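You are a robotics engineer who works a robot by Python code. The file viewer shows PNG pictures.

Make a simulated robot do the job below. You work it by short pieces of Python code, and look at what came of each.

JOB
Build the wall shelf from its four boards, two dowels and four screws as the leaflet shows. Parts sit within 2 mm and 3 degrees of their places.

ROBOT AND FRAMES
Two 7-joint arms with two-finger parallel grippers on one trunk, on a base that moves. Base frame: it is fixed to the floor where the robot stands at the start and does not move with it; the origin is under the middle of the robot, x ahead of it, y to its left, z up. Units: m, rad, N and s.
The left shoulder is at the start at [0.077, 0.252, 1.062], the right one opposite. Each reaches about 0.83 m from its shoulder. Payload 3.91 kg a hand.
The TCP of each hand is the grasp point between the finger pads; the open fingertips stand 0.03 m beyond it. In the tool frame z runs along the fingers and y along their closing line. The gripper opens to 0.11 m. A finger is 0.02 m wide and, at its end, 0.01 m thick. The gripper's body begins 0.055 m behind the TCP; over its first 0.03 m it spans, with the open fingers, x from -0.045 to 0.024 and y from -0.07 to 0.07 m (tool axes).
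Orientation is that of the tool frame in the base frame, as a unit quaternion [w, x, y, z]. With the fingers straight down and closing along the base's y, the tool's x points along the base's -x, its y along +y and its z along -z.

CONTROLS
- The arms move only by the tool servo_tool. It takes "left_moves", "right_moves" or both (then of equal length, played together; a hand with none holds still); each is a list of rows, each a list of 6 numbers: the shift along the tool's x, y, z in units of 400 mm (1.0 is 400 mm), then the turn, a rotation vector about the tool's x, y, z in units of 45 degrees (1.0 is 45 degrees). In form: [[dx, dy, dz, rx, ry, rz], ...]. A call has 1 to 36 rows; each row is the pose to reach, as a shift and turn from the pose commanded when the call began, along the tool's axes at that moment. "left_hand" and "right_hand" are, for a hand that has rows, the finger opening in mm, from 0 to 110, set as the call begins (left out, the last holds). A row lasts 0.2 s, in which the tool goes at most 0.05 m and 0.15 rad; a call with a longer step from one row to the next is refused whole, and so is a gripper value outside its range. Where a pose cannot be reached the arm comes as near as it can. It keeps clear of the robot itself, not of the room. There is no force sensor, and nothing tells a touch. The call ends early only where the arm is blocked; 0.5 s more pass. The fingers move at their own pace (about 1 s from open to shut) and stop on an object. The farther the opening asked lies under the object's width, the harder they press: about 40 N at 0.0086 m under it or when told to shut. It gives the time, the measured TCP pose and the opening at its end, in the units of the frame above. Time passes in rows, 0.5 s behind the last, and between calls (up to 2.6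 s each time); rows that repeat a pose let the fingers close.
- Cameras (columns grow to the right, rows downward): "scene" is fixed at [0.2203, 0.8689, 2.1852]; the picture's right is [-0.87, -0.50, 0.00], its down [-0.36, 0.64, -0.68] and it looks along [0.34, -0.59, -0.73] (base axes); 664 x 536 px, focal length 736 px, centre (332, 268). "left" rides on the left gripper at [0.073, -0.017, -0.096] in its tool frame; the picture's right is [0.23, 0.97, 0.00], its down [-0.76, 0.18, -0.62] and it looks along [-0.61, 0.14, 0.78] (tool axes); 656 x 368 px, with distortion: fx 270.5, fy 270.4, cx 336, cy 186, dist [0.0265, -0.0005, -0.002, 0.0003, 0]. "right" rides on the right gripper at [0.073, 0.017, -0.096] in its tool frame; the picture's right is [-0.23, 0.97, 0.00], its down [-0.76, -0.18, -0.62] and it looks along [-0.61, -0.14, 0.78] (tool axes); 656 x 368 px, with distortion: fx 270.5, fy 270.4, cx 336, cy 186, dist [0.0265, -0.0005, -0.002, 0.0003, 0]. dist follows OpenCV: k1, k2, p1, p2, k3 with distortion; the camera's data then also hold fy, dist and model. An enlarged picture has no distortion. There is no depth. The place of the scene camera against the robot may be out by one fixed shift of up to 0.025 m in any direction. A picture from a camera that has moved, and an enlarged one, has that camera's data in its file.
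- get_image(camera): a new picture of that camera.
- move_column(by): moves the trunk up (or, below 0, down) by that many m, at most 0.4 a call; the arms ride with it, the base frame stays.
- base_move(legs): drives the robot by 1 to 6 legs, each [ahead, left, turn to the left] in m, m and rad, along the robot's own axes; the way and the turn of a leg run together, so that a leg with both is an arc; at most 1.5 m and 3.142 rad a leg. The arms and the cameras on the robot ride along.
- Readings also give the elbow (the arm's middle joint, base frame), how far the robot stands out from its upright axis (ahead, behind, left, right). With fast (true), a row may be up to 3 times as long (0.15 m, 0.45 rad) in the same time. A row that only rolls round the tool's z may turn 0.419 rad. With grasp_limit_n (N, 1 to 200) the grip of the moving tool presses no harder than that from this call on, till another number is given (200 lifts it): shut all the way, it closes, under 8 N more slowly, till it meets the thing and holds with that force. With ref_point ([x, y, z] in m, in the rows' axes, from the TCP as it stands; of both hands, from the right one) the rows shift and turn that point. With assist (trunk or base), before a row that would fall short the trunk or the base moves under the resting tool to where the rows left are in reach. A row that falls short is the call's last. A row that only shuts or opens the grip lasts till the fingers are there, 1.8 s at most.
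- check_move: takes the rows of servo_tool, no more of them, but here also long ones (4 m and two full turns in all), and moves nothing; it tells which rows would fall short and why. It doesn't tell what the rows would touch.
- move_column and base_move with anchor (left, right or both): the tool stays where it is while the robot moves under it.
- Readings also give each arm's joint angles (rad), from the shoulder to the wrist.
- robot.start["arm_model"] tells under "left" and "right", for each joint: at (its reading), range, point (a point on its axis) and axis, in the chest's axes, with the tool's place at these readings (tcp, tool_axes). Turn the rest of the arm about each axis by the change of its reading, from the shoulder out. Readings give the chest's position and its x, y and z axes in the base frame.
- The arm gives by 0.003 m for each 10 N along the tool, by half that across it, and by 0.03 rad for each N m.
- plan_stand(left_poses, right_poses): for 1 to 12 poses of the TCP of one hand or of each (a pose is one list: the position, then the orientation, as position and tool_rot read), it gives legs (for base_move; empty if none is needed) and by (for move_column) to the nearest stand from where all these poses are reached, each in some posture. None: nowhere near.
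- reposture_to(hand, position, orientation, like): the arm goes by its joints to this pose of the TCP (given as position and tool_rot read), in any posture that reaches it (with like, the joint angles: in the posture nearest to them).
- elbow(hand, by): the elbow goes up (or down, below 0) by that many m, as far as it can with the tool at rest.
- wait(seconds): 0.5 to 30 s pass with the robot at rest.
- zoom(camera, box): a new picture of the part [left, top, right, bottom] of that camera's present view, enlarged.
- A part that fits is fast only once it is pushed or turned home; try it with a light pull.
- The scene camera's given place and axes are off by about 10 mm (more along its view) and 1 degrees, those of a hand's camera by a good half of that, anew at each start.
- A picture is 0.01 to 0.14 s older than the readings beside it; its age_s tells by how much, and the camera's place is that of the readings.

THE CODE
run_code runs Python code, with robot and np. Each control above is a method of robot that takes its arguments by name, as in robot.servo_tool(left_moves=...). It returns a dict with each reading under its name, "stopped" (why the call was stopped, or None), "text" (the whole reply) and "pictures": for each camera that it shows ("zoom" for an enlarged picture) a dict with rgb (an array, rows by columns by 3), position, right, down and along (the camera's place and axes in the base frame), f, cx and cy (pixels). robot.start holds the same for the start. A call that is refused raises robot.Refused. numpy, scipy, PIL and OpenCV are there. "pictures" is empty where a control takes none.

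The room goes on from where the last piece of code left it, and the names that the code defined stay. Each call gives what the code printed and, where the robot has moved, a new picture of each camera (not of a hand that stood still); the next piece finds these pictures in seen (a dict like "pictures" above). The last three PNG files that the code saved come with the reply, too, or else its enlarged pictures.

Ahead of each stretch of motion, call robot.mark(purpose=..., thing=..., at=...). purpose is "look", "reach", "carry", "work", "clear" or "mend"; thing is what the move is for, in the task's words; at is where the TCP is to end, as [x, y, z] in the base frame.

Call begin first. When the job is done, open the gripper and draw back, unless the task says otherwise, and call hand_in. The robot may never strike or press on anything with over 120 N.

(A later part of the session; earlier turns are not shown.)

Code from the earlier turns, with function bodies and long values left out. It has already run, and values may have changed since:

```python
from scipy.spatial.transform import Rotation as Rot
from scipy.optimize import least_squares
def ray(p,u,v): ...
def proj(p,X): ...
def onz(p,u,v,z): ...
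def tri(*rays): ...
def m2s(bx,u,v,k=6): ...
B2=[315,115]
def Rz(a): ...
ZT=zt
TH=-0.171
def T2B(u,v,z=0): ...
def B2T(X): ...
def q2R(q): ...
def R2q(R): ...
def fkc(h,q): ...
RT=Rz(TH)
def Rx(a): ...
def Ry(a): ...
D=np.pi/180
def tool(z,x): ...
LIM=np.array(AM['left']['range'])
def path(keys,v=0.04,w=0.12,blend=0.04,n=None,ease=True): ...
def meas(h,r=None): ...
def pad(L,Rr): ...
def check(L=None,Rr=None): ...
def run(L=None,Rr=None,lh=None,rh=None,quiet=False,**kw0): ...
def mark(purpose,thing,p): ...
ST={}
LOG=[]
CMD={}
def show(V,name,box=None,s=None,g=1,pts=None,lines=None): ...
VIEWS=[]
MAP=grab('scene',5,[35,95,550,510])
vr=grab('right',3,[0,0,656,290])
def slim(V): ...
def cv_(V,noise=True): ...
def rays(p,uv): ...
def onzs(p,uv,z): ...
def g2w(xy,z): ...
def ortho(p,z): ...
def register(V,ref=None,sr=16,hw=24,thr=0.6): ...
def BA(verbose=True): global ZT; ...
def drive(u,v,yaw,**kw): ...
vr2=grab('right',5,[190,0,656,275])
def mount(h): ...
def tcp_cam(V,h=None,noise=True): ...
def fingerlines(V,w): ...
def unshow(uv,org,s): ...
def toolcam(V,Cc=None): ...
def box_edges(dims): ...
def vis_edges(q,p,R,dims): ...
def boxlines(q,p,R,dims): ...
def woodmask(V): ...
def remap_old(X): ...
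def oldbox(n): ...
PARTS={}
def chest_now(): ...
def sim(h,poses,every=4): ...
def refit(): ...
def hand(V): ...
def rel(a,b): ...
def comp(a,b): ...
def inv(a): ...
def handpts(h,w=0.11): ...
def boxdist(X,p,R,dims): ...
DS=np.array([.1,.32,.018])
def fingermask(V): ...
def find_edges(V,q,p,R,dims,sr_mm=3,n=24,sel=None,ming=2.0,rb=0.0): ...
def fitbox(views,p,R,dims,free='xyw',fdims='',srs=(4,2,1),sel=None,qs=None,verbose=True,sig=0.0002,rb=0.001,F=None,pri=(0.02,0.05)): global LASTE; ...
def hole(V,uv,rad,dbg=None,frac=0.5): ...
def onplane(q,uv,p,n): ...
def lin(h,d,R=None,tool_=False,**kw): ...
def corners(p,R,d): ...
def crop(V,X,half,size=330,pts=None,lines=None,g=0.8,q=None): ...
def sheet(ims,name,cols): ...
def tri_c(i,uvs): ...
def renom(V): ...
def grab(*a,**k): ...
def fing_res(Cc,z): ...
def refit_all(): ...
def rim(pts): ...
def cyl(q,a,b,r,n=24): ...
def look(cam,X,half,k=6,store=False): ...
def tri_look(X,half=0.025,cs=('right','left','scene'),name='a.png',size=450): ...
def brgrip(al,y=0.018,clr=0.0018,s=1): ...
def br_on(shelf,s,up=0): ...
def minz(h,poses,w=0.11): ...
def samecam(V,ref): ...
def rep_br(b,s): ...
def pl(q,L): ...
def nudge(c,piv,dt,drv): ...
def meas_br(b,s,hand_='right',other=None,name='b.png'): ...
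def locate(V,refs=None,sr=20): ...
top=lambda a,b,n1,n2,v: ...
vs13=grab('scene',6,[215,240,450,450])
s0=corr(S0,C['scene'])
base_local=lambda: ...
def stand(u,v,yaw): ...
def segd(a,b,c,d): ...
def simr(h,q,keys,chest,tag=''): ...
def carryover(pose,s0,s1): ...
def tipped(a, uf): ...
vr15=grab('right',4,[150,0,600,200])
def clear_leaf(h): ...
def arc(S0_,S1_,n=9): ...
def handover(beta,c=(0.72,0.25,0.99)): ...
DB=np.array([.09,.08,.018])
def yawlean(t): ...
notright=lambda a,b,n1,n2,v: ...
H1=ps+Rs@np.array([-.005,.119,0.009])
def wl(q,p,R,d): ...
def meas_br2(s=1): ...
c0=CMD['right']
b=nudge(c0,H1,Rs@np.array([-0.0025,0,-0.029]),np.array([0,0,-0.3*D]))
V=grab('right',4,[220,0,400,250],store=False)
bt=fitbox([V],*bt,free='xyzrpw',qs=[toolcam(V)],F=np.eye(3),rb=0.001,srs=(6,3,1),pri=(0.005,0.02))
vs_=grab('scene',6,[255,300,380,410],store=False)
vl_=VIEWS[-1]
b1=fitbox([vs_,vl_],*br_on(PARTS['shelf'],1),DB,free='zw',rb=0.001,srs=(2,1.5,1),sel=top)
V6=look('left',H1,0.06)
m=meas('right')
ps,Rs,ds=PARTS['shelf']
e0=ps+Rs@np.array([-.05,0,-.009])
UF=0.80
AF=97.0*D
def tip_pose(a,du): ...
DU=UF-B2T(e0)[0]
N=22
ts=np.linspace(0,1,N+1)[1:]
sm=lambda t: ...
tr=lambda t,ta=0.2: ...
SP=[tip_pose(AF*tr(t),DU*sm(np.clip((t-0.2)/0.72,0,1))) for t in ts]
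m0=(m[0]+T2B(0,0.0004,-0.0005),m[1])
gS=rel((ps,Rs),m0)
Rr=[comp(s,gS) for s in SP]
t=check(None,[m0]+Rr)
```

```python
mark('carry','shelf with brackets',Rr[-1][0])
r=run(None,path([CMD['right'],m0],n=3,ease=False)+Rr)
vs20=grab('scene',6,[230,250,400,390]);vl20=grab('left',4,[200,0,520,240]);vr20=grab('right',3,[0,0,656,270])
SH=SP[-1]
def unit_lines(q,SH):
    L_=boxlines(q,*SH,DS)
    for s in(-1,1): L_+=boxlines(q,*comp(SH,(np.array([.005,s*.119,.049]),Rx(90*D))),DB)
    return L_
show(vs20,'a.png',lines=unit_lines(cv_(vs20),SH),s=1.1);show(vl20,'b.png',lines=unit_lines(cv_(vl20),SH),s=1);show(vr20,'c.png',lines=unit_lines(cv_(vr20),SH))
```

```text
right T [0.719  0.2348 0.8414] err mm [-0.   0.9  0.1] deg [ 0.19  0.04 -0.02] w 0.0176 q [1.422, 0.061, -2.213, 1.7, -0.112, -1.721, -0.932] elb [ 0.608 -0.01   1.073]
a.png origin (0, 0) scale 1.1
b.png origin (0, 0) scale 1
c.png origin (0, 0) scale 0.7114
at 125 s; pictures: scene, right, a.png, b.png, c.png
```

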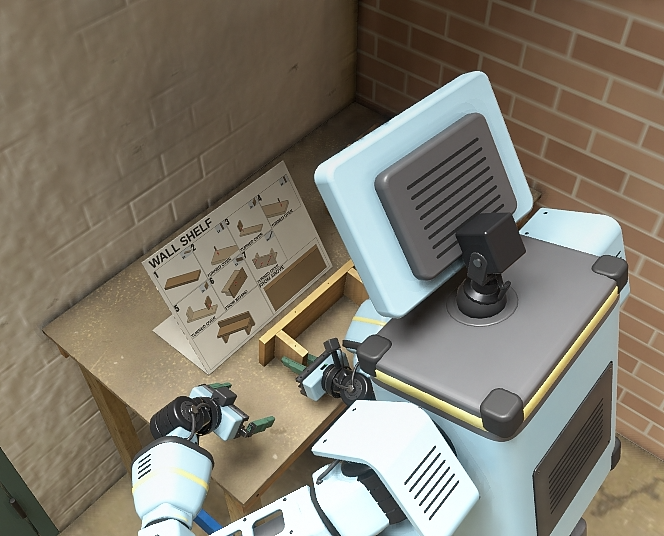

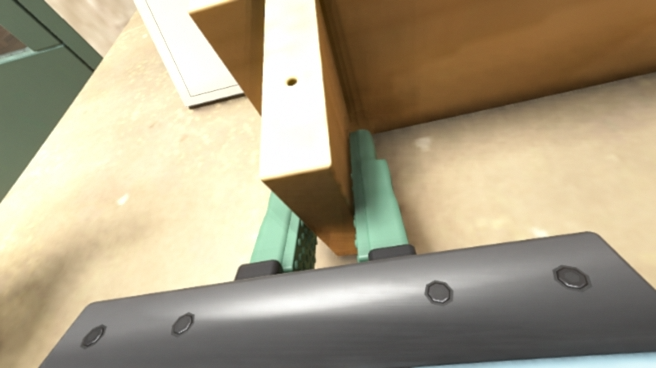

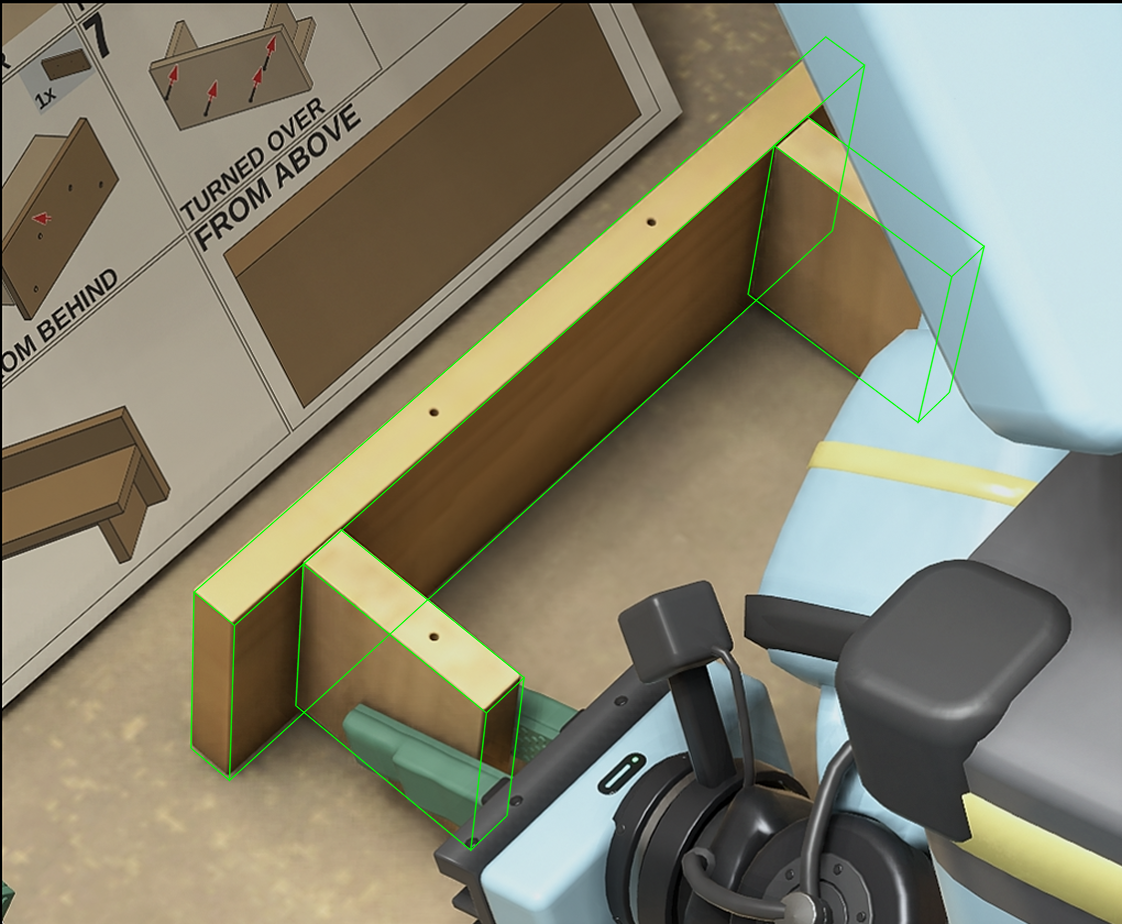

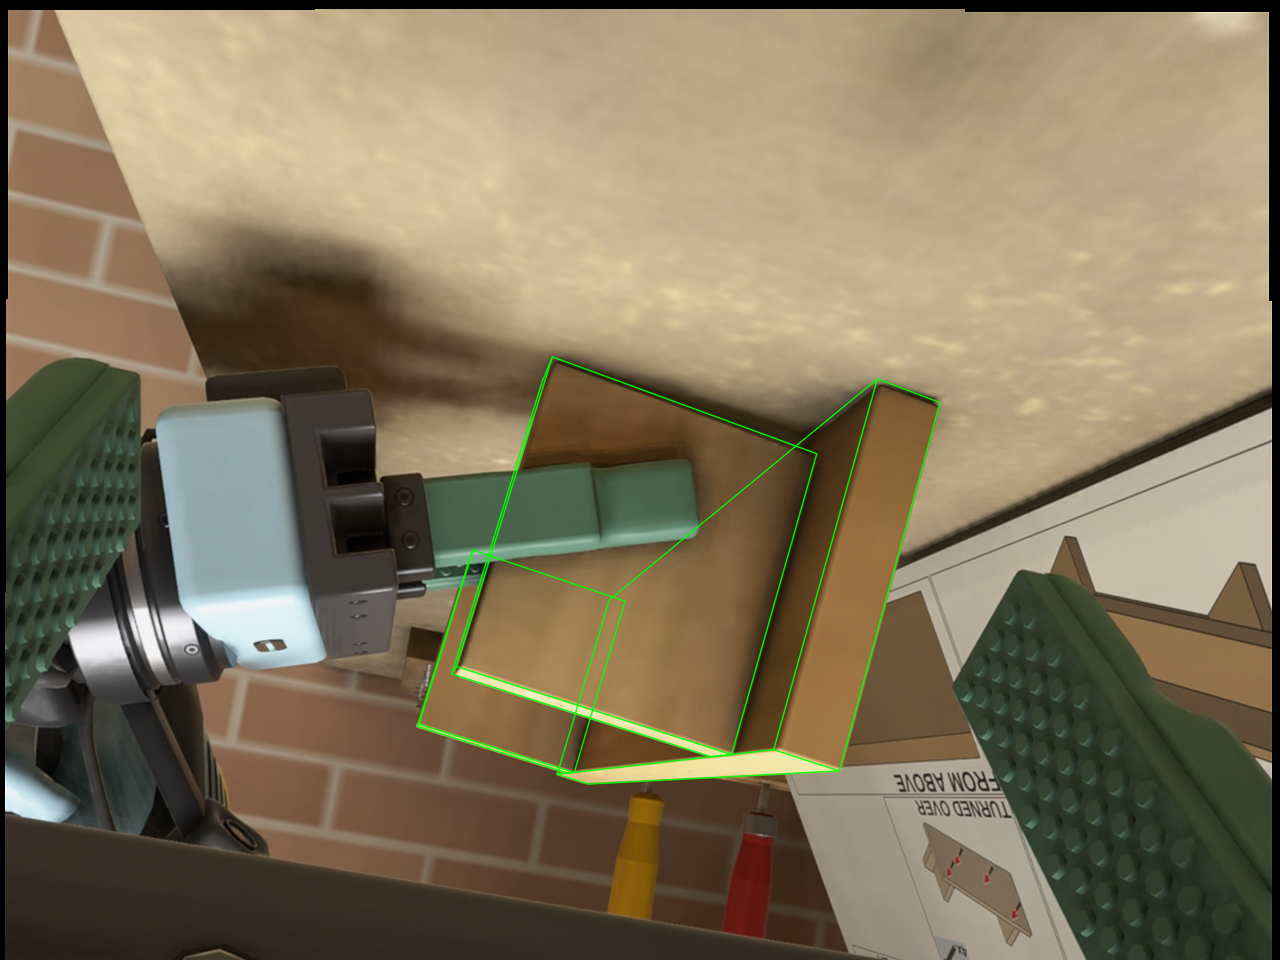

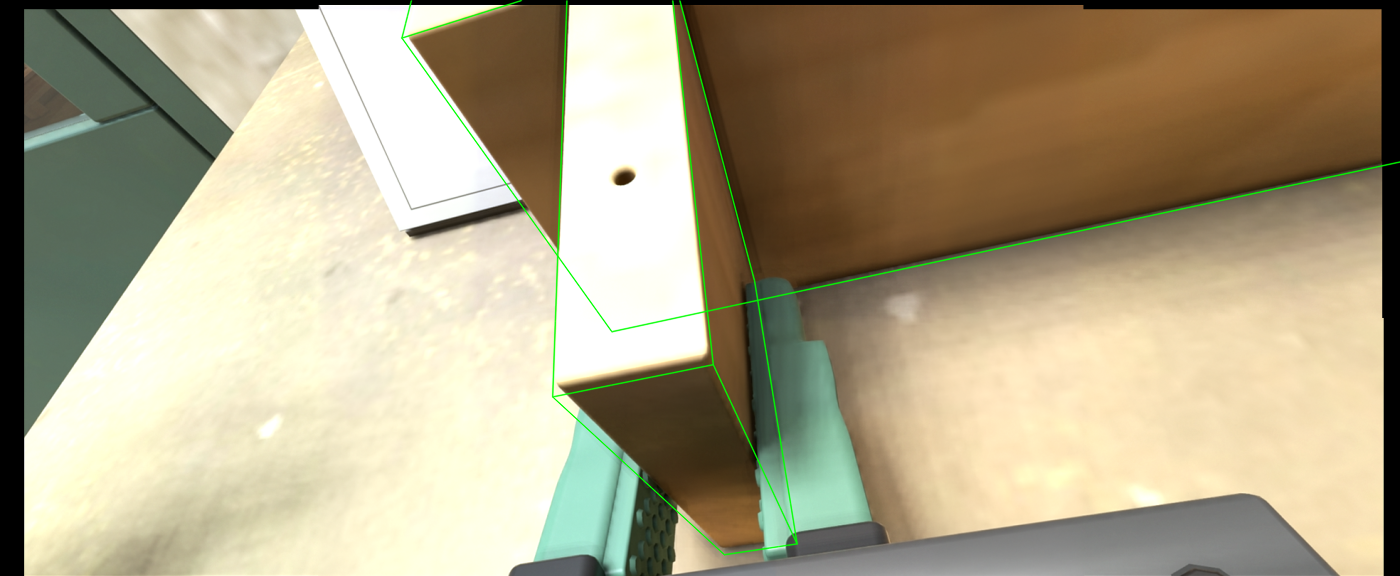

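```python
PARTS['back']=fitbox([MAP,vr,vr2,vr15],*PARTS['back'],free='xyzw',fdims='012',rb=0)
DK=np.array([.32,.145,.018]);pk_,Rk_,_=PARTS['back'];BK=(np.r_[pk_[:2],ZT+.009],Rk_)
def endgrip(s,lean=0,gap=0,w=0.0,y=0):
    z=np.array([0,-np.sin(lean),-np.cos(lean)]);tip=np.array([s*(0.17+gap),y,-.009+0.002+(w/2+0.008)*abs(np.sin(lean))]);return tip-0.03*z,tool(z,[s,0,0])
def pstand(L,Rr):
    r=robot.plan_stand(left_poses=[[float(a) for a in list(p)+R2q(R)] for p,R in L],right_poses=[[float(a) for a in list(p)+R2q(R)] for p,R in Rr])
    if r['legs'] is None: return None
    x,y,h=ST['robot x, y, heading'];P=np.array([x,y,0.])
    for a,l,t in r['legs']: P=P+Rz(h)@[a,l,0];h+=t
    return np.round(B2T(P)[:2],3),round((h-TH)/D),r['by']
for lam in(0,20,35): print(lam,pstand([comp(BK,endgrip(1,lam*D,0.012))],[comp(BK,endgrip(-1,0,0.012))]))
# wall and drivers
print('wall foot',[np.round(B2T(onz(s0,*uv,0))[:2],3) for uv in((500,371),(560,405),(630,443))],'bench right edge',B2T(onz(cv_(vr2),*unshow((38,182),(0,0),.6009),ZT)),B2T(onz(cv_(vr2),*unshow((345,812),(0,0),.6009),ZT)))
M2u=lambda u,v:m2s(B2,u,v)
red,er=tri(ray(s0,*M2u(207,252)),ray(cv_(vr2),*unshow((834,727),(0,0),.6009)));yel,ey=tri(ray(s0,*M2u(373,338)),ray(cv_(vr2),*unshow((842,622),(0,0),.6009)))
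print('red top',B2T(red),er,'yellow top',B2T(yel),ey)
best=[]
for lam in(0,30):
  WLp=comp(BK,endgrip(1,lam*D,0.012));WRp=comp(BK,endgrip(-1,0,0.012));wl_=B2T(WLp[0]-0.19*WLp[1][:,2]);wr_=B2T(WRp[0]-0.19*WRp[1][:,2]);out=[]
  for hd in range(-20,-91,-5):
    for u in np.arange(0.36,0.58,0.01):
      for v in np.arange(-0.33,0.05,0.01):
        R=Rz(hd*D);b=np.array([u,v,0]);sl=b+R@[0.034,0.252,1.222];sr=b+R@[0.034,-0.252,1.222]
        hip=max((b+R@[a,c,0])[0] for a,c in((0.0,0.1),(-0.05,0.19),(-0.2,0.19)))
        dl,dr=np.linalg.norm(sl-wl_),np.linalg.norm(sr-wr_)
        if hip>0.57 or max(dl,dr)>0.615: continue
        off=np.sqrt(max(0.326**2-(dr/2)**2,0));d=(wr_-sr)/dr;ev=(sr[1]+wr_[1])/2-off*np.sqrt(1-d[1]**2)
        out.append((round(ev-0.07+0.63,3),hd,round(u,2),round(v,2),round(dl,3),round(dr,3),round(hip,2)))
  out.sort(reverse=True);print(lam,[tuple(float(a) for a in o) for o in out[:5]],len(out))
  for hd in(-40,-50,-60): print('   ',[tuple(float(a) for a in o) for o in out if o[1]==hd][:2])
```

```text
fit [ 0.9587 -0.4999  0.8088] rv deg [ 0.    0.   -0.43] dims [320.02 145.19  17.81] n [155, 83, 133, 0] med mm 0.036 moved [ 0.57 -0.07 -0.34  0.51  0.09  0.05  0.  ] sd [0.04 0.03 0.05 0.2  0.05 0.04 0.05]
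0 (array([ 0.434, -0.212]), -60, -0.1)
20 (array([ 0.434, -0.212]), -60, -0.1)
35 (array([ 0.434, -0.212]), -60, -0.1)
wall foot [array([ 0.556, -0.603]), array([ 0.328, -0.613]), array([ 0.085, -0.63 ])] bench right edge [ 0.5924 -0.6266  0.7999] [ 1.2341 -0.6406  0.7999]
red top [ 0.9497 -0.2267  0.9962] [0.0004, 0.0004] yellow top [ 0.8639 -0.2273  0.9958] [0.0002, 0.0002]
0 [(-0.038, -60.0, 0.42, -0.28, 0.614, 0.596, 0.56), (-0.039, -60.0, 0.4, -0.32, 0.611, 0.612, 0.54), (-0.04, -60.0, 0.41, -0.3, 0.612, 0.604, 0.55), (-0.042, -60.0, 0.43, -0.27, 0.611, 0.588, 0.57), (-0.045, -60.0, 0.42, -0.29, 0.609, 0.595, 0.56)] 39
    []
    [(-0.121, -50.0, 0.44, -0.32, 0.614, 0.546, 0.55), (-0.123, -50.0, 0.45, -0.31, 0.611, 0.537, 0.56)]
    [(-0.038, -60.0, 0.42, -0.28, 0.614, 0.596, 0.56), (-0.039, -60.0, 0.4, -0.32, 0.611, 0.612, 0.54)]
30 [(0.029, -60.0, 0.42, -0.19, 0.613, 0.612, 0.56), (0.027, -60.0, 0.43, -0.18, 0.61, 0.606, 0.57), (0.021, -60.0, 0.42, -0.2, 0.608, 0.61, 0.56), (0.018, -60.0, 0.43, -0.19, 0.605, 0.603, 0.57), (0.016, -60.0, 0.41, -0.22, 0.607, 0.615, 0.55)] 278
    [(-0.143, -40.0, 0.48, -0.25, 0.611, 0.478, 0.56), (-0.144, -40.0, 0.47, -0.26, 0.613, 0.486, 0.55)]
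    [(-0.07, -50.0, 0.45, -0.22, 0.61, 0.544, 0.56), (-0.07, -50.0, 0.44, -0.23, 0.613, 0.552, 0.55)]
    [(0.029, -60.0, 0.42, -0.19, 0.613, 0.612, 0.56), (0.027, -60.0, 0.43, -0.18, 0.61, 0.606, 0.57)]
at 125 s; pictures: scene
```

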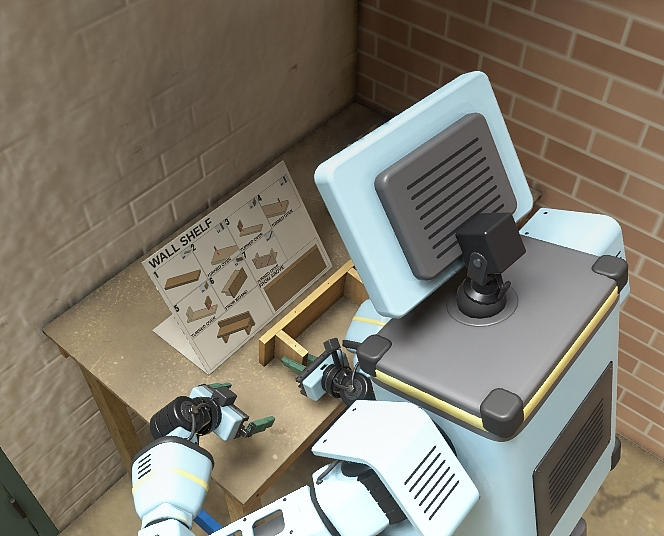

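```python
BRS={s:(np.array([.005,s*.119,.049]),Rx(90*D)) for s in(-1,1)}
def fitmulti(views,pose,parts,free='xyw',srs=(3,2,1),qs=None,pri=(0.02,0.05),F=None,sig=0.0002,verbose=True,occl=None):
    """parts: list of (local pose, dims, rb, sel); hidden samples are dropped"""
    F=RT if F is None else F;qs=qs or [cv_(V) for V in views];ks=list(free);pw=np.array([pri[1] if k in 'rpw' else pri[0] for k in ks]);p0,R0=pose
    def app(x):
        d=dict(zip(ks,x));return p0+F@np.array([d.get(k,0) for k in 'xyz']),Rot.from_rotvec(F@np.array([d.get(k,0) for k in 'rpw'])).as_matrix()@R0
    x=np.zeros(len(ks));cur=pose
    for sr in srs:
        A=[];boxes=[(*comp(cur,lp),dm) for lp,dm,_,_ in parts]+list(occl or [])
        for V,q in zip(views,qs):
            P=[];U=[];N_=[];S_=[]
            for i,(lp,dm,rb,sel) in enumerate(parts):
                bp=comp(cur,lp)
                for s,u,nn,sc,of,_ in find_edges(V,q,*bp,dm,sr,sel=sel,rb=rb):
                    Xl=s*dm/2+of;Xw=bp[0]+bp[1]@Xl;seg=Xw+np.linspace(0,1,60)[:,None]*(q['position']-Xw)/np.linalg.norm(q['position']-Xw)*0.3
                    if any(boxdist(seg,*b)<0.0012 for j,b in enumerate(boxes) if j!=i): continue
                    P.append(lp[0]+lp[1]@Xl);U.append(u);N_.append(nn);S_.append(sc)
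            if P: A.append((q,np.array(P),np.array(U),np.array(N_),np.array(S_)))
        def rs(x):
            p2,R2=app(x);return np.concatenate([((proj(q,p2+P@R2.T)-U)*N_).sum(1)*S_/sig for q,P,U,N_,S_ in A]+[x/pw])
        s=least_squares(rs,x,loss='cauchy' if sr<3 else 'soft_l1',f_scale=max(1,sr/1.5),x_scale=1e-3);x=s.x;cur=app(x)
    if verbose: print('fit',np.round(F.T@cur[0],5),'rv',np.round(Rot.from_matrix(F.T@cur[1]).as_rotvec()/D,2),'n',[len(a[1]) for a in A],'med',round(float(np.median(np.abs(s.fun)))*sig*1e3,3),'moved',np.round(x*1e3,2),'sd',np.round(np.sqrt(np.diag(np.linalg.pinv(s.jac.T@s.jac)))*1e3,2))
    return cur
I0=(np.zeros(3),np.eye(3))
UNIT=[(I0,DS,0.0013,None),(BRS[-1],DB,0.001,None),(BRS[1],DB,0.001,None)]
register(vl20,thr=0.5);register(vl20,vs13,thr=0.5);BA(False)
SH=fitmulti([vs20,vl20],SH,UNIT,free='xyzrpw')
for s in(-1,1):
    b=fitbox([vs20,vl20],*comp(SH,BRS[s]),DB,free='r',rb=0.001,srs=(1.5,1),verbose=False);print('bracket twist deg',s,Rot.from_matrix(b[1]@comp(SH,BRS[s])[1].T).as_rotvec()/D)
q=cv_(vs20)
for uv in((651,222),(434,412),(434,636)):
    c,ax=hole(vs20,unshow(uv,(0,0),1.1),4.5,frac=0.5);print('pilot in shelf frame',SH[1].T@(onplane(q,c,SH[0]+SH[1][:,0]*.05,SH[1][:,0])-SH[0]),ax)
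q=cv_(vr2);KH=[]
for uv in((420,486),(367,567),(402,663),(484,702)):
    c,ax=hole(vr2,unshow(uv,(0,0),.6009),4.5,frac=0.5);X=BK[1].T@(onz(q,*c,ZT+.018)-BK[0])
    c2,ax2=hole(MAP,proj(cv_(MAP),BK[0]+BK[1]@X)[0],4,frac=0.5);X2=BK[1].T@(onz(cv_(MAP),*c2,ZT+.018)-BK[0]);print('back hole',X,X2,max(ax2)*np.linalg.norm(BK[0]-MAP['position'])/MAP['f'])
```

```text
view 44 left ref 0 matches 71 inl 50 rms mm 0.075 mean shift mm [-0.2728  0.0038]
view 44 left ref 29 matches 34 inl 29 rms mm 0.117 mean shift mm [-0.3116 -0.0092]
fit [0.7849 0.1135 0.8507] rv [ -1.03 -96.85  -0.86] n [266, 315] med 0.141 moved [ 0.1  -0.6   0.05 -0.5   2.54 -6.89] sd [0.03 0.04 0.03 0.18 0.51 0.23]
bracket twist deg -1 [-0.5698  0.0984  0.    ]
bracket twist deg 1 [ 0.1232 -0.0213  0.    ]
pilot in shelf frame [ 0.05   -0.0543 -0.0001] (5.976991653442383, 7.623940944671631)
pilot in shelf frame [0.05   0.0556 0.0001] (6.364447593688965, 7.765519142150879)
pilot in shelf frame [0.05   0.119  0.0591] (6.445660591125488, 8.138080596923828)
back hole [-0.119   0.0426  0.009 ] [-0.119   0.0426  0.009 ] 0.004193134879673916
back hole [-0.0551 -0.0164  0.009 ] [-0.0551 -0.0164  0.009 ] 0.003984243504278663
back hole [ 0.0549 -0.0164  0.009 ] [ 0.0548 -0.0164  0.009 ] 0.004022915668487188
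back hole [0.1189 0.0427 0.009 ] [0.1189 0.0426 0.009 ] 0.004005170006093448
at 125 s; pictures: none, as the robot has not moved
```

```python
BKS=(np.array([0.059,0,0.0165]),np.stack([[0,1,0],[0,0,1],[1,0,0]],1).astype(float))
S4=(0.425,-0.19,-60*D);LAM=30*D
x,y,h=ST['robot x, y, heading'];S3=(*B2T([x,y,0])[:2],h-TH)
eL=endgrip(1,LAM,0.012);eR=endgrip(-1,0,0.012)
EL,ER=comp(BK,eL),comp(BK,eR)
hovR4=(T2B(0.775,-0.42,1.06),ER[1]);carL4=(T2B(1.02,-0.37,1.13),EL[1])
hovR3,carL3=carryover(hovR4,S4,S3),carryover(carL4,S4,S3);print(B2T(hovR3[0]),B2T(carL3[0]))
c1=CMD['right'];back_=(c1[0]-0.06*c1[1][:,2],c1[1])
Rmid=RT@tool([0.5,0,-0.87],[0.4,-1,0])
Rr=[c1]*2+path([c1,back_,(T2B(0.65,0.27,0.99),Rmid),hovR3],v=0.04,w=0.135,blend=0.025)
L=path([CMD['left'],carL3],v=0.03,w=0.10)
L2,R2=pad(L,Rr);print(len(L),len(Rr))
print('hands',np.round([np.linalg.norm((a[0]+handpts('left',.11)@a[1].T)[:,None]-(b[0]+handpts('right',.08)@b[1].T)[None],axis=2).min() for a,b in zip(L2,R2)],2))
print('right-unit',np.round([min(boxdist(b[0]+handpts('right',.08)@b[1].T,*comp(SH,lp),dm) for lp,dm,_,_ in UNIT) for b in R2],3));print(minz('right',Rr,.08))
oL=sim('left',L,6);oR=sim('right',Rr,6);print(check(L,Rr))
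def hp(pose,dz,dv=0): return pose[0]+T2B(0,dv,dz),pose[1]
ql=simr('left',oL[-1][0],[carL4,hp(EL,0.14,0.02),hp(EL,0.06),EL,hp(EL,0.09,0.01),hp(EL,0.30,0.1)],stand(*S4),'S4')
qr=simr('right',oR[-1][0],[hovR4,hp(ER,0.06),ER,hp(ER,0.09,0.01),hp(ER,0.30,0.1)],stand(*S4),'S4')
for s in arc(S3,S4,7):
    a=carryover(carL3,S3,s);b=carryover(hovR3,S3,s);e=carryover((oR[-1][3][3],np.eye(3)),S3,s)
    print(np.round(s,2),'L',np.round(B2T(a[0]),2),'R',np.round(B2T(b[0]),2),'Relb',np.round(B2T(e[0]),2),'hip',round(max((np.r_[s[:2],0]+Rz(s[2])@[a_,c_,0])[0] for a_,c_ in((0.0,0.1),(-0.05,0.19),(-0.2,0.19))),2))
```

```text
[0.6574 0.426  1.06  ] [0.7364 0.6632 1.13  ]
13 24
hands [0.09 0.11 0.14 0.17 0.19 0.22 0.24 0.26 0.27 0.29 0.32 0.33 0.33 0.32 0.31 0.3  0.28 0.26 0.23 0.21 0.19 0.17 0.15 0.15]
right-unit [0.02  0.02  0.028 0.031 0.031 0.03  0.029 0.029 0.029 0.032 0.038 0.046 0.056 0.067 0.078 0.09  0.107 0.128 0.139 0.15  0.163 0.177 0.189 0.193]
[0.016 0.016 0.019 0.028 0.039 0.05  0.057 0.064 0.072 0.081 0.09  0.1   0.111 0.122 0.135 0.146 0.157 0.169 0.181 0.193 0.205 0.217 0.227 0.23 ]
   left 0 [ 1.1   1.02 -1.17  1.85 -1.29  0.91  2.05] 0.0 elb [0.47 0.76 1.1 ] wr [0.7  0.56 1.04]
   left 6 [ 1.37  1.31 -1.13  1.99 -1.4   1.14  1.86] 0.0 elb [0.42 0.81 1.19] wr [0.68 0.64 1.19]
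   left 12 [ 1.55  1.47 -1.04  1.94 -1.48  1.28  1.51] 0.0 elb [0.37 0.82 1.22] wr [0.65 0.71 1.29]
   left 12 [ 1.55  1.47 -1.04  1.94 -1.48  1.28  1.51] 0.0 elb [0.37 0.82 1.22] wr [0.65 0.71 1.29]
   right 0 [ 1.24  0.17 -2.    1.7  -0.32 -1.67 -1.15] 0.0 elb [ 0.58 -0.04  1.03] wr [0.54 0.24 0.9 ]
   right 6 [ 0.47  0.11 -1.17  1.95 -0.81 -1.54 -1.75] 0.0 elb [ 0.39 -0.02  0.9 ] wr [0.49 0.26 0.98]
   right 12 [ 0.39 -0.29 -0.85  2.05 -0.68 -1.85 -1.64] 0.0 elb [0.37 0.1  0.92] wr [0.54 0.28 1.11]
   right 18 [ 0.79 -0.4  -0.77  1.71 -0.31 -2.01 -0.82] 0.0684 elb [0.48 0.14 0.98] wr [0.62 0.33 1.17]
   right 23 [ 1.91 -0.32 -1.56  1.22  1.64 -1.58  0.5 ] 0.0 elb [0.62 0.12 1.25] wr [0.66 0.43 1.25]
right hand would fall short: row 23, 24 (row 23: the arm would meet the robot's body; short by 0.007 m and 0.035 rad; no clear posture reaches the last pose from here; it does with the base 0.071 m ahead and 0.071 to the left; it does with the tool turned by [0.175, 0.192, 0.0] rad about the base axes; with assist the robot looks for a place from which the rows are in reach)
S4 left [ 1.44  1.07 -1.19  1.19 -1.5   1.05  1.05] err 0.0 elb [ 0.99 -0.11  1.16] wr [ 1.14 -0.37  1.14] leaflet 0.109
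S4 left [ 1.35  0.93 -1.23  0.99 -1.47  0.91  0.94] err 0.0 elb [ 0.97 -0.14  1.13] wr [ 1.14 -0.39  1.06] leaflet 0.109
S4 left [ 1.28  0.83 -1.22  0.82 -1.41  0.84  0.8 ] err 0.0 elb [ 0.96 -0.16  1.1 ] wr [ 1.14 -0.39  1.  ] leaflet 0.113
S4 left [ 1.39  1.   -1.24  1.09 -1.47  0.95  0.99] err 0.0 elb [ 0.98 -0.12  1.14] wr [ 1.14 -0.38  1.09] leaflet 0.108
S4 left [ 1.72  1.31 -1.18  1.4  -1.42  1.36  1.12] err 0.0 elb [ 0.99 -0.04  1.22] wr [ 1.14 -0.29  1.3 ] leaflet 0.107
S4 right [ 1.56 -0.28 -1.63  0.98  1.33 -1.43  0.25] err 0.0 elb [ 0.48 -0.54  1.13] wr [ 0.78 -0.5   1.08] leaflet 0.454
S4 right [ 1.41 -0.33 -1.6   0.83  1.18 -1.38  0.16] err 0.0 elb [ 0.48 -0.52  1.09] wr [ 0.78 -0.5   1.02] leaflet 0.502
S4 right [ 1.59 -0.28 -1.58  1.05  1.32 -1.5   0.3 ] err 0.0 elb [ 0.48 -0.55  1.14] wr [ 0.78 -0.49  1.11] leaflet 0.493
S4 right [ 2.12 -0.37 -1.54  1.17  1.83 -1.6   0.51] err 0.0 elb [ 0.49 -0.52  1.3 ] wr [ 0.78 -0.4   1.32] leaflet 0.459
[0.28 0.24 0.  ] L [0.74 0.66 1.13] R [0.66 0.43 1.06] Relb [0.62 0.12 1.25] hip 0.28
[ 0.34  0.18 -0.17] L [0.86 0.52 1.13] R [0.74 0.3  1.06] Relb [0.65 0.01 1.25] hip 0.35
[ 0.38  0.11 -0.35] L [0.95 0.36 1.13] R [0.8  0.16 1.06] Relb [ 0.65 -0.11  1.25] hip 0.41
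[ 0.41  0.04 -0.52] L [1.02 0.18 1.13] R [0.83 0.02 1.06] Relb [ 0.64 -0.23  1.25] hip 0.46
[ 0.43 -0.03 -0.7 ] L [1.05 0.   1.13] R [ 0.84 -0.13  1.06] Relb [ 0.61 -0.34  1.25] hip 0.51
[ 0.43 -0.11 -0.87] L [ 1.05 -0.19  1.13] R [ 0.82 -0.28  1.06] Relb [ 0.56 -0.44  1.25] hip 0.55
[ 0.43 -0.19 -1.05] L [ 1.02 -0.37  1.13] R [ 0.78 -0.42  1.06] Relb [ 0.49 -0.54  1.25] hip 0.56
at 125 s; pictures: scene
```

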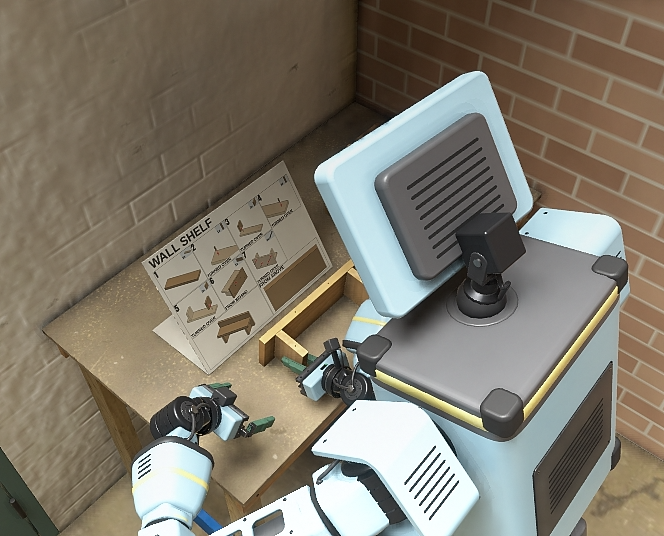

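```python
def simw(h,q,poses,chest,w,W=None,sub=4,qpref=None,kp=0):
    ch,cp=chest;q=np.array(q,float);mid=LIM.mean(1);half=(LIM[:,1]-LIM[:,0])/2;W=np.ones(7) if W is None else np.array(W);out=[]
    pc,Rc,_,_=fkc(h,q);prev=(ch@pc+cp,ch@Rc)
    for P in poses:
        for p,R in path([prev,P],n=sub,ease=False):
            p=ch.T@(p-cp);R=ch.T@R
            for k in range(3):
                pc,Rc,pts,ax=fkc(h,q);e=np.r_[p-pc,0.3*Rot.from_matrix(R@Rc.T).as_rotvec()];J=np.r_[np.cross(ax,pc-pts).T,0.3*ax.T]
                Jp=(J*W).T@np.linalg.inv((J*W)@J.T+2e-5*np.eye(6));g=-((q-mid)/half)**5*w*4/sub
                if qpref is not None: g=g+kp*(qpref-q)/sub
                q=np.clip(q+Jp@e+(np.eye(7)-Jp@J)@g*(k==0),LIM[:,0],LIM[:,1])
        pc,Rc,pts,_=fkc(h,q);out.append((q.copy(),np.linalg.norm(p-pc),0,pts@ch.T+cp));prev=P
    return out
def lg(i,h): 
    l=LOG[i];return np.array(l[h+'_joint angles']),(np.array(l[h+'_position']),q2R(l[h+'_tool_rot'])),(np.array(l['chest axes']).T,np.array(l['chest position']))
cases=[]
for i in range(1,len(LOG)):
    if np.abs(np.array(LOG[i]['robot x, y, heading'])-LOG[i-1]['robot x, y, heading']).max()>0.01 or i==1: continue
    for h in('left','right'):
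        q0,a,chs=lg(i-1,h);q1,b,_=lg(i,h)
        if np.abs(q1-q0).max()>0.5 and Rot.from_matrix(a[1].T@b[1]).magnitude()<2.6: cases.append((i,h,q0,a,b,q1,chs))
print(len(cases))
for name,kw in(('w0',dict(w=0)),('w.02',dict(w=0.02)),('w.1',dict(w=0.1)),('w.3',dict(w=0.3))):
    print(name,[round(float(np.linalg.norm(simw(h,q0,path([a,b],v=0.045,w=0.14),chs,sub=2,**kw)[-1][3][3]-(chs[0]@fkc(h,q1)[2][3]+chs[1]))),3) for i,h,q0,a,b,q1,chs in cases])
```

```text
17
w0 [0.049, 0.004, 0.106, 0.002, 0.004, 0.003, 0.001, 0.009, 0.004, 0.003, 0.01, 0.008, 0.002, 0.003, 0.003, 0.007, 0.006]
w.02 [0.014, 0.004, 0.111, 0.002, 0.011, 0.001, 0.005, 0.007, 0.013, 0.002, 0.017, 0.004, 0.005, 0.004, 0.005, 0.01, 0.018]
w.1 [0.031, 0.003, 0.079, 0.002, 0.026, 0.005, 0.016, 0.002, 0.037, 0.015, 0.026, 0.012, 0.018, 0.027, 0.027, 0.018, 0.062]
w.3 [0.029, 0.001, 0.106, 0.002, 0.03, 0.012, 0.019, 0.008, 0.062, 0.029, 0.022, 0.055, 0.037, 0.057, 0.119, 0.031, 0.137]
at 125 s; pictures: none, as the robot has not moved
```

```python
import inspect
names=['path','lin','run','check','drive','arc','carryover','stand','chest_now','pstand','meas','rep','sync','upd','mark','nudge','tool','comp','rel','inv','fkc','ikstep','simw','simpath','handpts','boxdist','minz','segd','corners','pad','clear_leaf','grab','look','tri_look','show','unshow','crop','sheet','cv_','toolcam','tcp_cam','hand','register','BA','locate','ray','proj','onz','onplane','tri','hole','cyl','boxlines','unit_lines','fitbox','fitmulti','T2B','B2T','TP']
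import dis
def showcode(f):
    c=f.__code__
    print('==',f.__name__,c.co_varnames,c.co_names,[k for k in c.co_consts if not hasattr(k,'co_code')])
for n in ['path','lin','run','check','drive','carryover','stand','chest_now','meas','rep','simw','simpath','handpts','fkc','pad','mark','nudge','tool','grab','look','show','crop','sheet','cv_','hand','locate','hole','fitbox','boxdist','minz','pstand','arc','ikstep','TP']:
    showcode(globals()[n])
vS=grab('scene'); vR=grab('right'); vL=grab('left')
from PIL import Image
for V,n in ((vS,'s.png'),(vR,'r.png'),(vL,'l.png')):
    Image.fromarray(V['rgb']).resize((V['rgb'].shape[1]*2,V['rgb'].shape[0]*2),Image.LANCZOS).save(n)
```

```text
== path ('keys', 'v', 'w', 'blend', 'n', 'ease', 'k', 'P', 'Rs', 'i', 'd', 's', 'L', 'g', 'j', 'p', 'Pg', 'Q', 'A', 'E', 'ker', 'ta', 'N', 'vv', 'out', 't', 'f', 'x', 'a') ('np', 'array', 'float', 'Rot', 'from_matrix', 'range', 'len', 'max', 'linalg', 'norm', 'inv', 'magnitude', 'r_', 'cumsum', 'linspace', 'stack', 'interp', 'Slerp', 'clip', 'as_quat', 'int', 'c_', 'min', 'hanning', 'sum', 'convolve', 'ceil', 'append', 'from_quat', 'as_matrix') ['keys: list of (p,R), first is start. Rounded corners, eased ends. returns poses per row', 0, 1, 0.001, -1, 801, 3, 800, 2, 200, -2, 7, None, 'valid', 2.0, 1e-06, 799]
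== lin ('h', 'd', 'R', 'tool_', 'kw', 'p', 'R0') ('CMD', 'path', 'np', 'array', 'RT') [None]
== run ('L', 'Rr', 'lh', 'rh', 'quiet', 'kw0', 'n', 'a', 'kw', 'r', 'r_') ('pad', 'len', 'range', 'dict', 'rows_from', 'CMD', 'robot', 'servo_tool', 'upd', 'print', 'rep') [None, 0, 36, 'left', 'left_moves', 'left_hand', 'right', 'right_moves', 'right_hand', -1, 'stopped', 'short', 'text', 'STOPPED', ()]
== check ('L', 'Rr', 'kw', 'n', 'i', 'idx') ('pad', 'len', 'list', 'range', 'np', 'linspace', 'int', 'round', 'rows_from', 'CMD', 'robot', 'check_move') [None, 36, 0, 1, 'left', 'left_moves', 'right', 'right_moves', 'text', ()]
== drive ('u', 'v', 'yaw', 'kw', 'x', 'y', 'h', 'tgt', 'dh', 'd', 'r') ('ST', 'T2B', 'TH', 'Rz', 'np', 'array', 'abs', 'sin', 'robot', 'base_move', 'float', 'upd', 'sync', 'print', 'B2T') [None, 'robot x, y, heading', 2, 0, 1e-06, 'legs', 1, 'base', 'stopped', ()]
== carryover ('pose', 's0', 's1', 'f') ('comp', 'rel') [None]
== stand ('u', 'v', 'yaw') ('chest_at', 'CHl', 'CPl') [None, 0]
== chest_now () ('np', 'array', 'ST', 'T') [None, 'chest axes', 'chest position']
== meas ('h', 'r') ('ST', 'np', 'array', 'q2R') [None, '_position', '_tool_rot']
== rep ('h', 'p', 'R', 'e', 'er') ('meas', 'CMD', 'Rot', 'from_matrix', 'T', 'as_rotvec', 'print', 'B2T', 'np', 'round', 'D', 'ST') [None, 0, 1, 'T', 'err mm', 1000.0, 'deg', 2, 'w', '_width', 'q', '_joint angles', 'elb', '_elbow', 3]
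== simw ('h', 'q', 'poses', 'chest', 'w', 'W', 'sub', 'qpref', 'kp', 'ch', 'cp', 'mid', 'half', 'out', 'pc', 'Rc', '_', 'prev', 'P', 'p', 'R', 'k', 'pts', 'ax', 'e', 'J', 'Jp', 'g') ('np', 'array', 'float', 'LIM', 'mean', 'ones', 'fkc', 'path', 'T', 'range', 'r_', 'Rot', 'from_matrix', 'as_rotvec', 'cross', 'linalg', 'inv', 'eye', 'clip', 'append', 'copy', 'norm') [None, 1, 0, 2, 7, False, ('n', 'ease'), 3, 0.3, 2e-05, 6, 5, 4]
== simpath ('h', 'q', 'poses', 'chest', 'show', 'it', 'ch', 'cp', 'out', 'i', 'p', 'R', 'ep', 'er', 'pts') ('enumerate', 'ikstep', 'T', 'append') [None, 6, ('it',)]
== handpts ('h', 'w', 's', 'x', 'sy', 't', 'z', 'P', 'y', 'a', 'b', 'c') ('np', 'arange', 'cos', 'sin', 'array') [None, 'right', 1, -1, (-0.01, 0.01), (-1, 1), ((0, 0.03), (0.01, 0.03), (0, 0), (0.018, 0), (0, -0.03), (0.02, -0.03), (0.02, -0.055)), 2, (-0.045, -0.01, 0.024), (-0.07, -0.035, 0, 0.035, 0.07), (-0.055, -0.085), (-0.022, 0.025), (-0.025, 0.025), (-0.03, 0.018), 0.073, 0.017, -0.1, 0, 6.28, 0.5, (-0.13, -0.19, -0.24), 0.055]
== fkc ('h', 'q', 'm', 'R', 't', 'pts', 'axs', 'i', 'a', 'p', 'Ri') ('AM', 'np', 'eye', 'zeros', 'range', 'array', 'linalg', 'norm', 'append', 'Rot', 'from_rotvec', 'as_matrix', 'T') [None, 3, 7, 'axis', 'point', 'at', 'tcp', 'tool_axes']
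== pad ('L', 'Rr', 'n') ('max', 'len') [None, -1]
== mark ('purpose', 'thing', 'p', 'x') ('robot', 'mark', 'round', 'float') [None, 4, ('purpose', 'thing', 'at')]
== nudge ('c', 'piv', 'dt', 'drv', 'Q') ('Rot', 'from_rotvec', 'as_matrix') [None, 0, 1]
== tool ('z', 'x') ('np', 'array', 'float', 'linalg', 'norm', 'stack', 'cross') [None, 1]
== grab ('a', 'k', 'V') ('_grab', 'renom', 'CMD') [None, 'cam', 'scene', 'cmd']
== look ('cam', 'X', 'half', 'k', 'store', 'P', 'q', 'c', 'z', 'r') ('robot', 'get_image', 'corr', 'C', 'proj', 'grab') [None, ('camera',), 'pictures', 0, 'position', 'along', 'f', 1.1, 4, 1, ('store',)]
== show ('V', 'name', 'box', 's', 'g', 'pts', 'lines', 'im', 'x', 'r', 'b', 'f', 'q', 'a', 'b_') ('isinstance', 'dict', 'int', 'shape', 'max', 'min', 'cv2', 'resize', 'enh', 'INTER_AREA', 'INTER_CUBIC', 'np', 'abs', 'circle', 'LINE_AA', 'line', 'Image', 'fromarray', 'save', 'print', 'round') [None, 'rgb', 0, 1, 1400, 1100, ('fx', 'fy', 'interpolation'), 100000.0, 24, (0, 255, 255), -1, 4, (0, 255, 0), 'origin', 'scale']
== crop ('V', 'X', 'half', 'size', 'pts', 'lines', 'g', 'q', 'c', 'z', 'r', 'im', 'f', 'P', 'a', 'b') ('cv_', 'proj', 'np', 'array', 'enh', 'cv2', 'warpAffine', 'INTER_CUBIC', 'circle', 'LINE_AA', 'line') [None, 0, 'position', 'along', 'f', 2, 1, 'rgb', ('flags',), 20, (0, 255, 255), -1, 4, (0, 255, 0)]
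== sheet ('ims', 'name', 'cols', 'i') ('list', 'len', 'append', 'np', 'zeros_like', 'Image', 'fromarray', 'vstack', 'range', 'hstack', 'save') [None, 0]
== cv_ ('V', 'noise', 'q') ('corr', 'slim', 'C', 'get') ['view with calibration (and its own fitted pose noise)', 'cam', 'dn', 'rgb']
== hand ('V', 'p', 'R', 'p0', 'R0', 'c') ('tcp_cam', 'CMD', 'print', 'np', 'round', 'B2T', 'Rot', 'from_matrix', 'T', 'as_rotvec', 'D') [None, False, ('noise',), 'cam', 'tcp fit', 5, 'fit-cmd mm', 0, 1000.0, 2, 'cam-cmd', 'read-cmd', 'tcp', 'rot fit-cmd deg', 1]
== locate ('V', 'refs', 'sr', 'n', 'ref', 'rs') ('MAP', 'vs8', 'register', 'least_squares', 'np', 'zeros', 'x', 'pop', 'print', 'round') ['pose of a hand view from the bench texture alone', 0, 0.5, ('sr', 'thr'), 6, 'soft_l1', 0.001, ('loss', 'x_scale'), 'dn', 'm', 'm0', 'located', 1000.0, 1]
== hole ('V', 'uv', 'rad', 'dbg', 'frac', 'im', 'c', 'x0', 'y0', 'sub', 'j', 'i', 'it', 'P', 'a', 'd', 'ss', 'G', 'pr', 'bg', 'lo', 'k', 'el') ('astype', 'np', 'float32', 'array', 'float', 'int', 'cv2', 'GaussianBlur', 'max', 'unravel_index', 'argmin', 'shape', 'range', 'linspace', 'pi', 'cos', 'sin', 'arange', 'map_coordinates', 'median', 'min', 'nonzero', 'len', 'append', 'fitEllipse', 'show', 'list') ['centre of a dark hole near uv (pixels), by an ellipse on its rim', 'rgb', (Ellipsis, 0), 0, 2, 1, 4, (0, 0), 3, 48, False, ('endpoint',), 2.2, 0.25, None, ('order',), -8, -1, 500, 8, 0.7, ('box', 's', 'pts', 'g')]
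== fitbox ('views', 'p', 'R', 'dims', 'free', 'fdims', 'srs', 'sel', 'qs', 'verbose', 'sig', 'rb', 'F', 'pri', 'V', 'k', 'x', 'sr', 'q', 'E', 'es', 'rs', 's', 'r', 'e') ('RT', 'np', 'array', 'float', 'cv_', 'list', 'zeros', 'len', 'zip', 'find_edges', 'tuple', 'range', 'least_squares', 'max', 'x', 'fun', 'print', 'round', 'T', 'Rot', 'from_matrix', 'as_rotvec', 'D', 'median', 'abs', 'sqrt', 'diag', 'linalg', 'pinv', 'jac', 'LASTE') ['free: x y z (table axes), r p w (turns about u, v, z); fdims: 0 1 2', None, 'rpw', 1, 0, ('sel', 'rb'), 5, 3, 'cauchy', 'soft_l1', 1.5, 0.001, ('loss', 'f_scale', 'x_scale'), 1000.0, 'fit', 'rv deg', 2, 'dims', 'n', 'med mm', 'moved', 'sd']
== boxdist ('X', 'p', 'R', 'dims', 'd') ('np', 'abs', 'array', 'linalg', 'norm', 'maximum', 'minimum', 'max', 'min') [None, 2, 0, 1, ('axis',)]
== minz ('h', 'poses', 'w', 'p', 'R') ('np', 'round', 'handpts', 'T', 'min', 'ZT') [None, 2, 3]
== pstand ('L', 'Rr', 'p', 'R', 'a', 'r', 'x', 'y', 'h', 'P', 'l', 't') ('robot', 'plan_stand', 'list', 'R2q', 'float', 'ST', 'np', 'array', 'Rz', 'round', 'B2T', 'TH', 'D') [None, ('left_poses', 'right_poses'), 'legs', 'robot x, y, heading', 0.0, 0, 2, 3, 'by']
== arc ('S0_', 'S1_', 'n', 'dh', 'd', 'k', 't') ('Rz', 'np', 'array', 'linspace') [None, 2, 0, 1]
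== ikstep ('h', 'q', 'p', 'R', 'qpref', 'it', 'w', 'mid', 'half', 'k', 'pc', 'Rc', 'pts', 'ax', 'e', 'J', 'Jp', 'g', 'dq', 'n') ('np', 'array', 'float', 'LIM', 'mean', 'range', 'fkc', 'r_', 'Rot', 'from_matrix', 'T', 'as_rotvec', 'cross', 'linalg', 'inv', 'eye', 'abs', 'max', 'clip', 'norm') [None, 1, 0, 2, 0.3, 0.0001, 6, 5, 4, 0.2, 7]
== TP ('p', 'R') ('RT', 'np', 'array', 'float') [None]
at 125 s; pictures: none, as the robot has not moved
```

View /tmp/s.png

```text
The path /tmp/s.png does not exist. Please provide a valid path.
```

```python
import os
print(os.getcwd(), os.listdir('.')[:60])
print(vS.keys())
print(BK, DK, SH, BKS)
print(S3, stand(*S3)); print(chest_now())
print(LIM)
print(robot.start['text'][:3000])
```

```text
/workdir/runs/start0 ['now.json', '.link', 'r.png', 'leaf.png', '.new', 'parts.png', 'a.png', '.mark', 'c.png', 's.png', '.shown', 'l.png', 'printed.txt', 'pics', 'b.png']
dict_keys(['position', 'right', 'down', 'along', 'f', 'cx', 'cy', 'cam', 'clock', 'rgb', 'id'])
(array([ 0.8597, -0.6558,  0.8089]), array([[ 0.9841,  0.1775,  0.    ],
       [-0.1775,  0.9841,  0.    ],
       [ 0.    ,  0.    ,  1.    ]])) [0.32  0.145 0.018] (array([ 0.7928, -0.0217,  0.8507]), array([[-0.1171,  0.1906, -0.9747],
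       [ 0.0233,  0.9817,  0.1891],
       [ 0.9929, -0.0005, -0.1194]])) (array([0.059 , 0.    , 0.0165]), array([[0., 0., 1.],
       [1., 0., 0.],
       [0., 1., 0.]]))
(np.float64(0.28342001848851206), np.float64(0.23749278540614965), 0.0010000000000000009) (array([[ 0.9479,  0.1692,  0.2702],
       [-0.1624,  0.9856, -0.0471],
       [-0.2743,  0.0008,  0.9616]]), array([0.3334, 0.1804, 1.228 ]))
(array([[ 0.949 ,  0.1717,  0.2646],
       [-0.1654,  0.9852, -0.0461],
       [-0.2686,  0.    ,  0.9633]]), array([0.329 , 0.1854, 1.2298]))
[[-1.1519  2.9671]
 [-0.4014  2.5656]
 [-2.5656  2.5656]
 [ 0.0349  2.5133]
 [-2.8623  2.8623]
 [-2.0071  2.0071]
 [-3.002   3.002 ]]
clock: 0.0
left_position: [0.5014, 0.2382, 1.0474]
left_tool_rot: [0.0, -0.001, 1.0, 0.001]
left_width: 0.1102
left_joint angles: [2.258, 0.759, -1.204, 1.737, -1.393, 1.998, -2.108]
left_elbow: [0.3362, 0.4626, 1.105]
right_position: [0.3503, -0.5066, 1.0752]
right_tool_rot: [0.002, 0.001, 1.0, -0.001]
right_width: 0.11
right_joint angles: [0.913, 2.149, -0.176, 1.885, 2.152, -1.6, 0.169]
right_elbow: [0.0433, -0.5312, 1.2394]
trunk travel left (down, up): [-0.325, 0.189]
robot x, y, heading: [0.0005, 0.0, -0.004]
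stands out: [0.552, 0.311, 0.537, 0.605]
chest position: [0.0603, -0.0002, 1.074]
chest axes: [[0.8457, 0.0, -0.5337], [0.0, 1.0, 0.0], [0.5337, 0.0, 0.8457]]
at 125 s; pictures: none, as the robot has not moved
```

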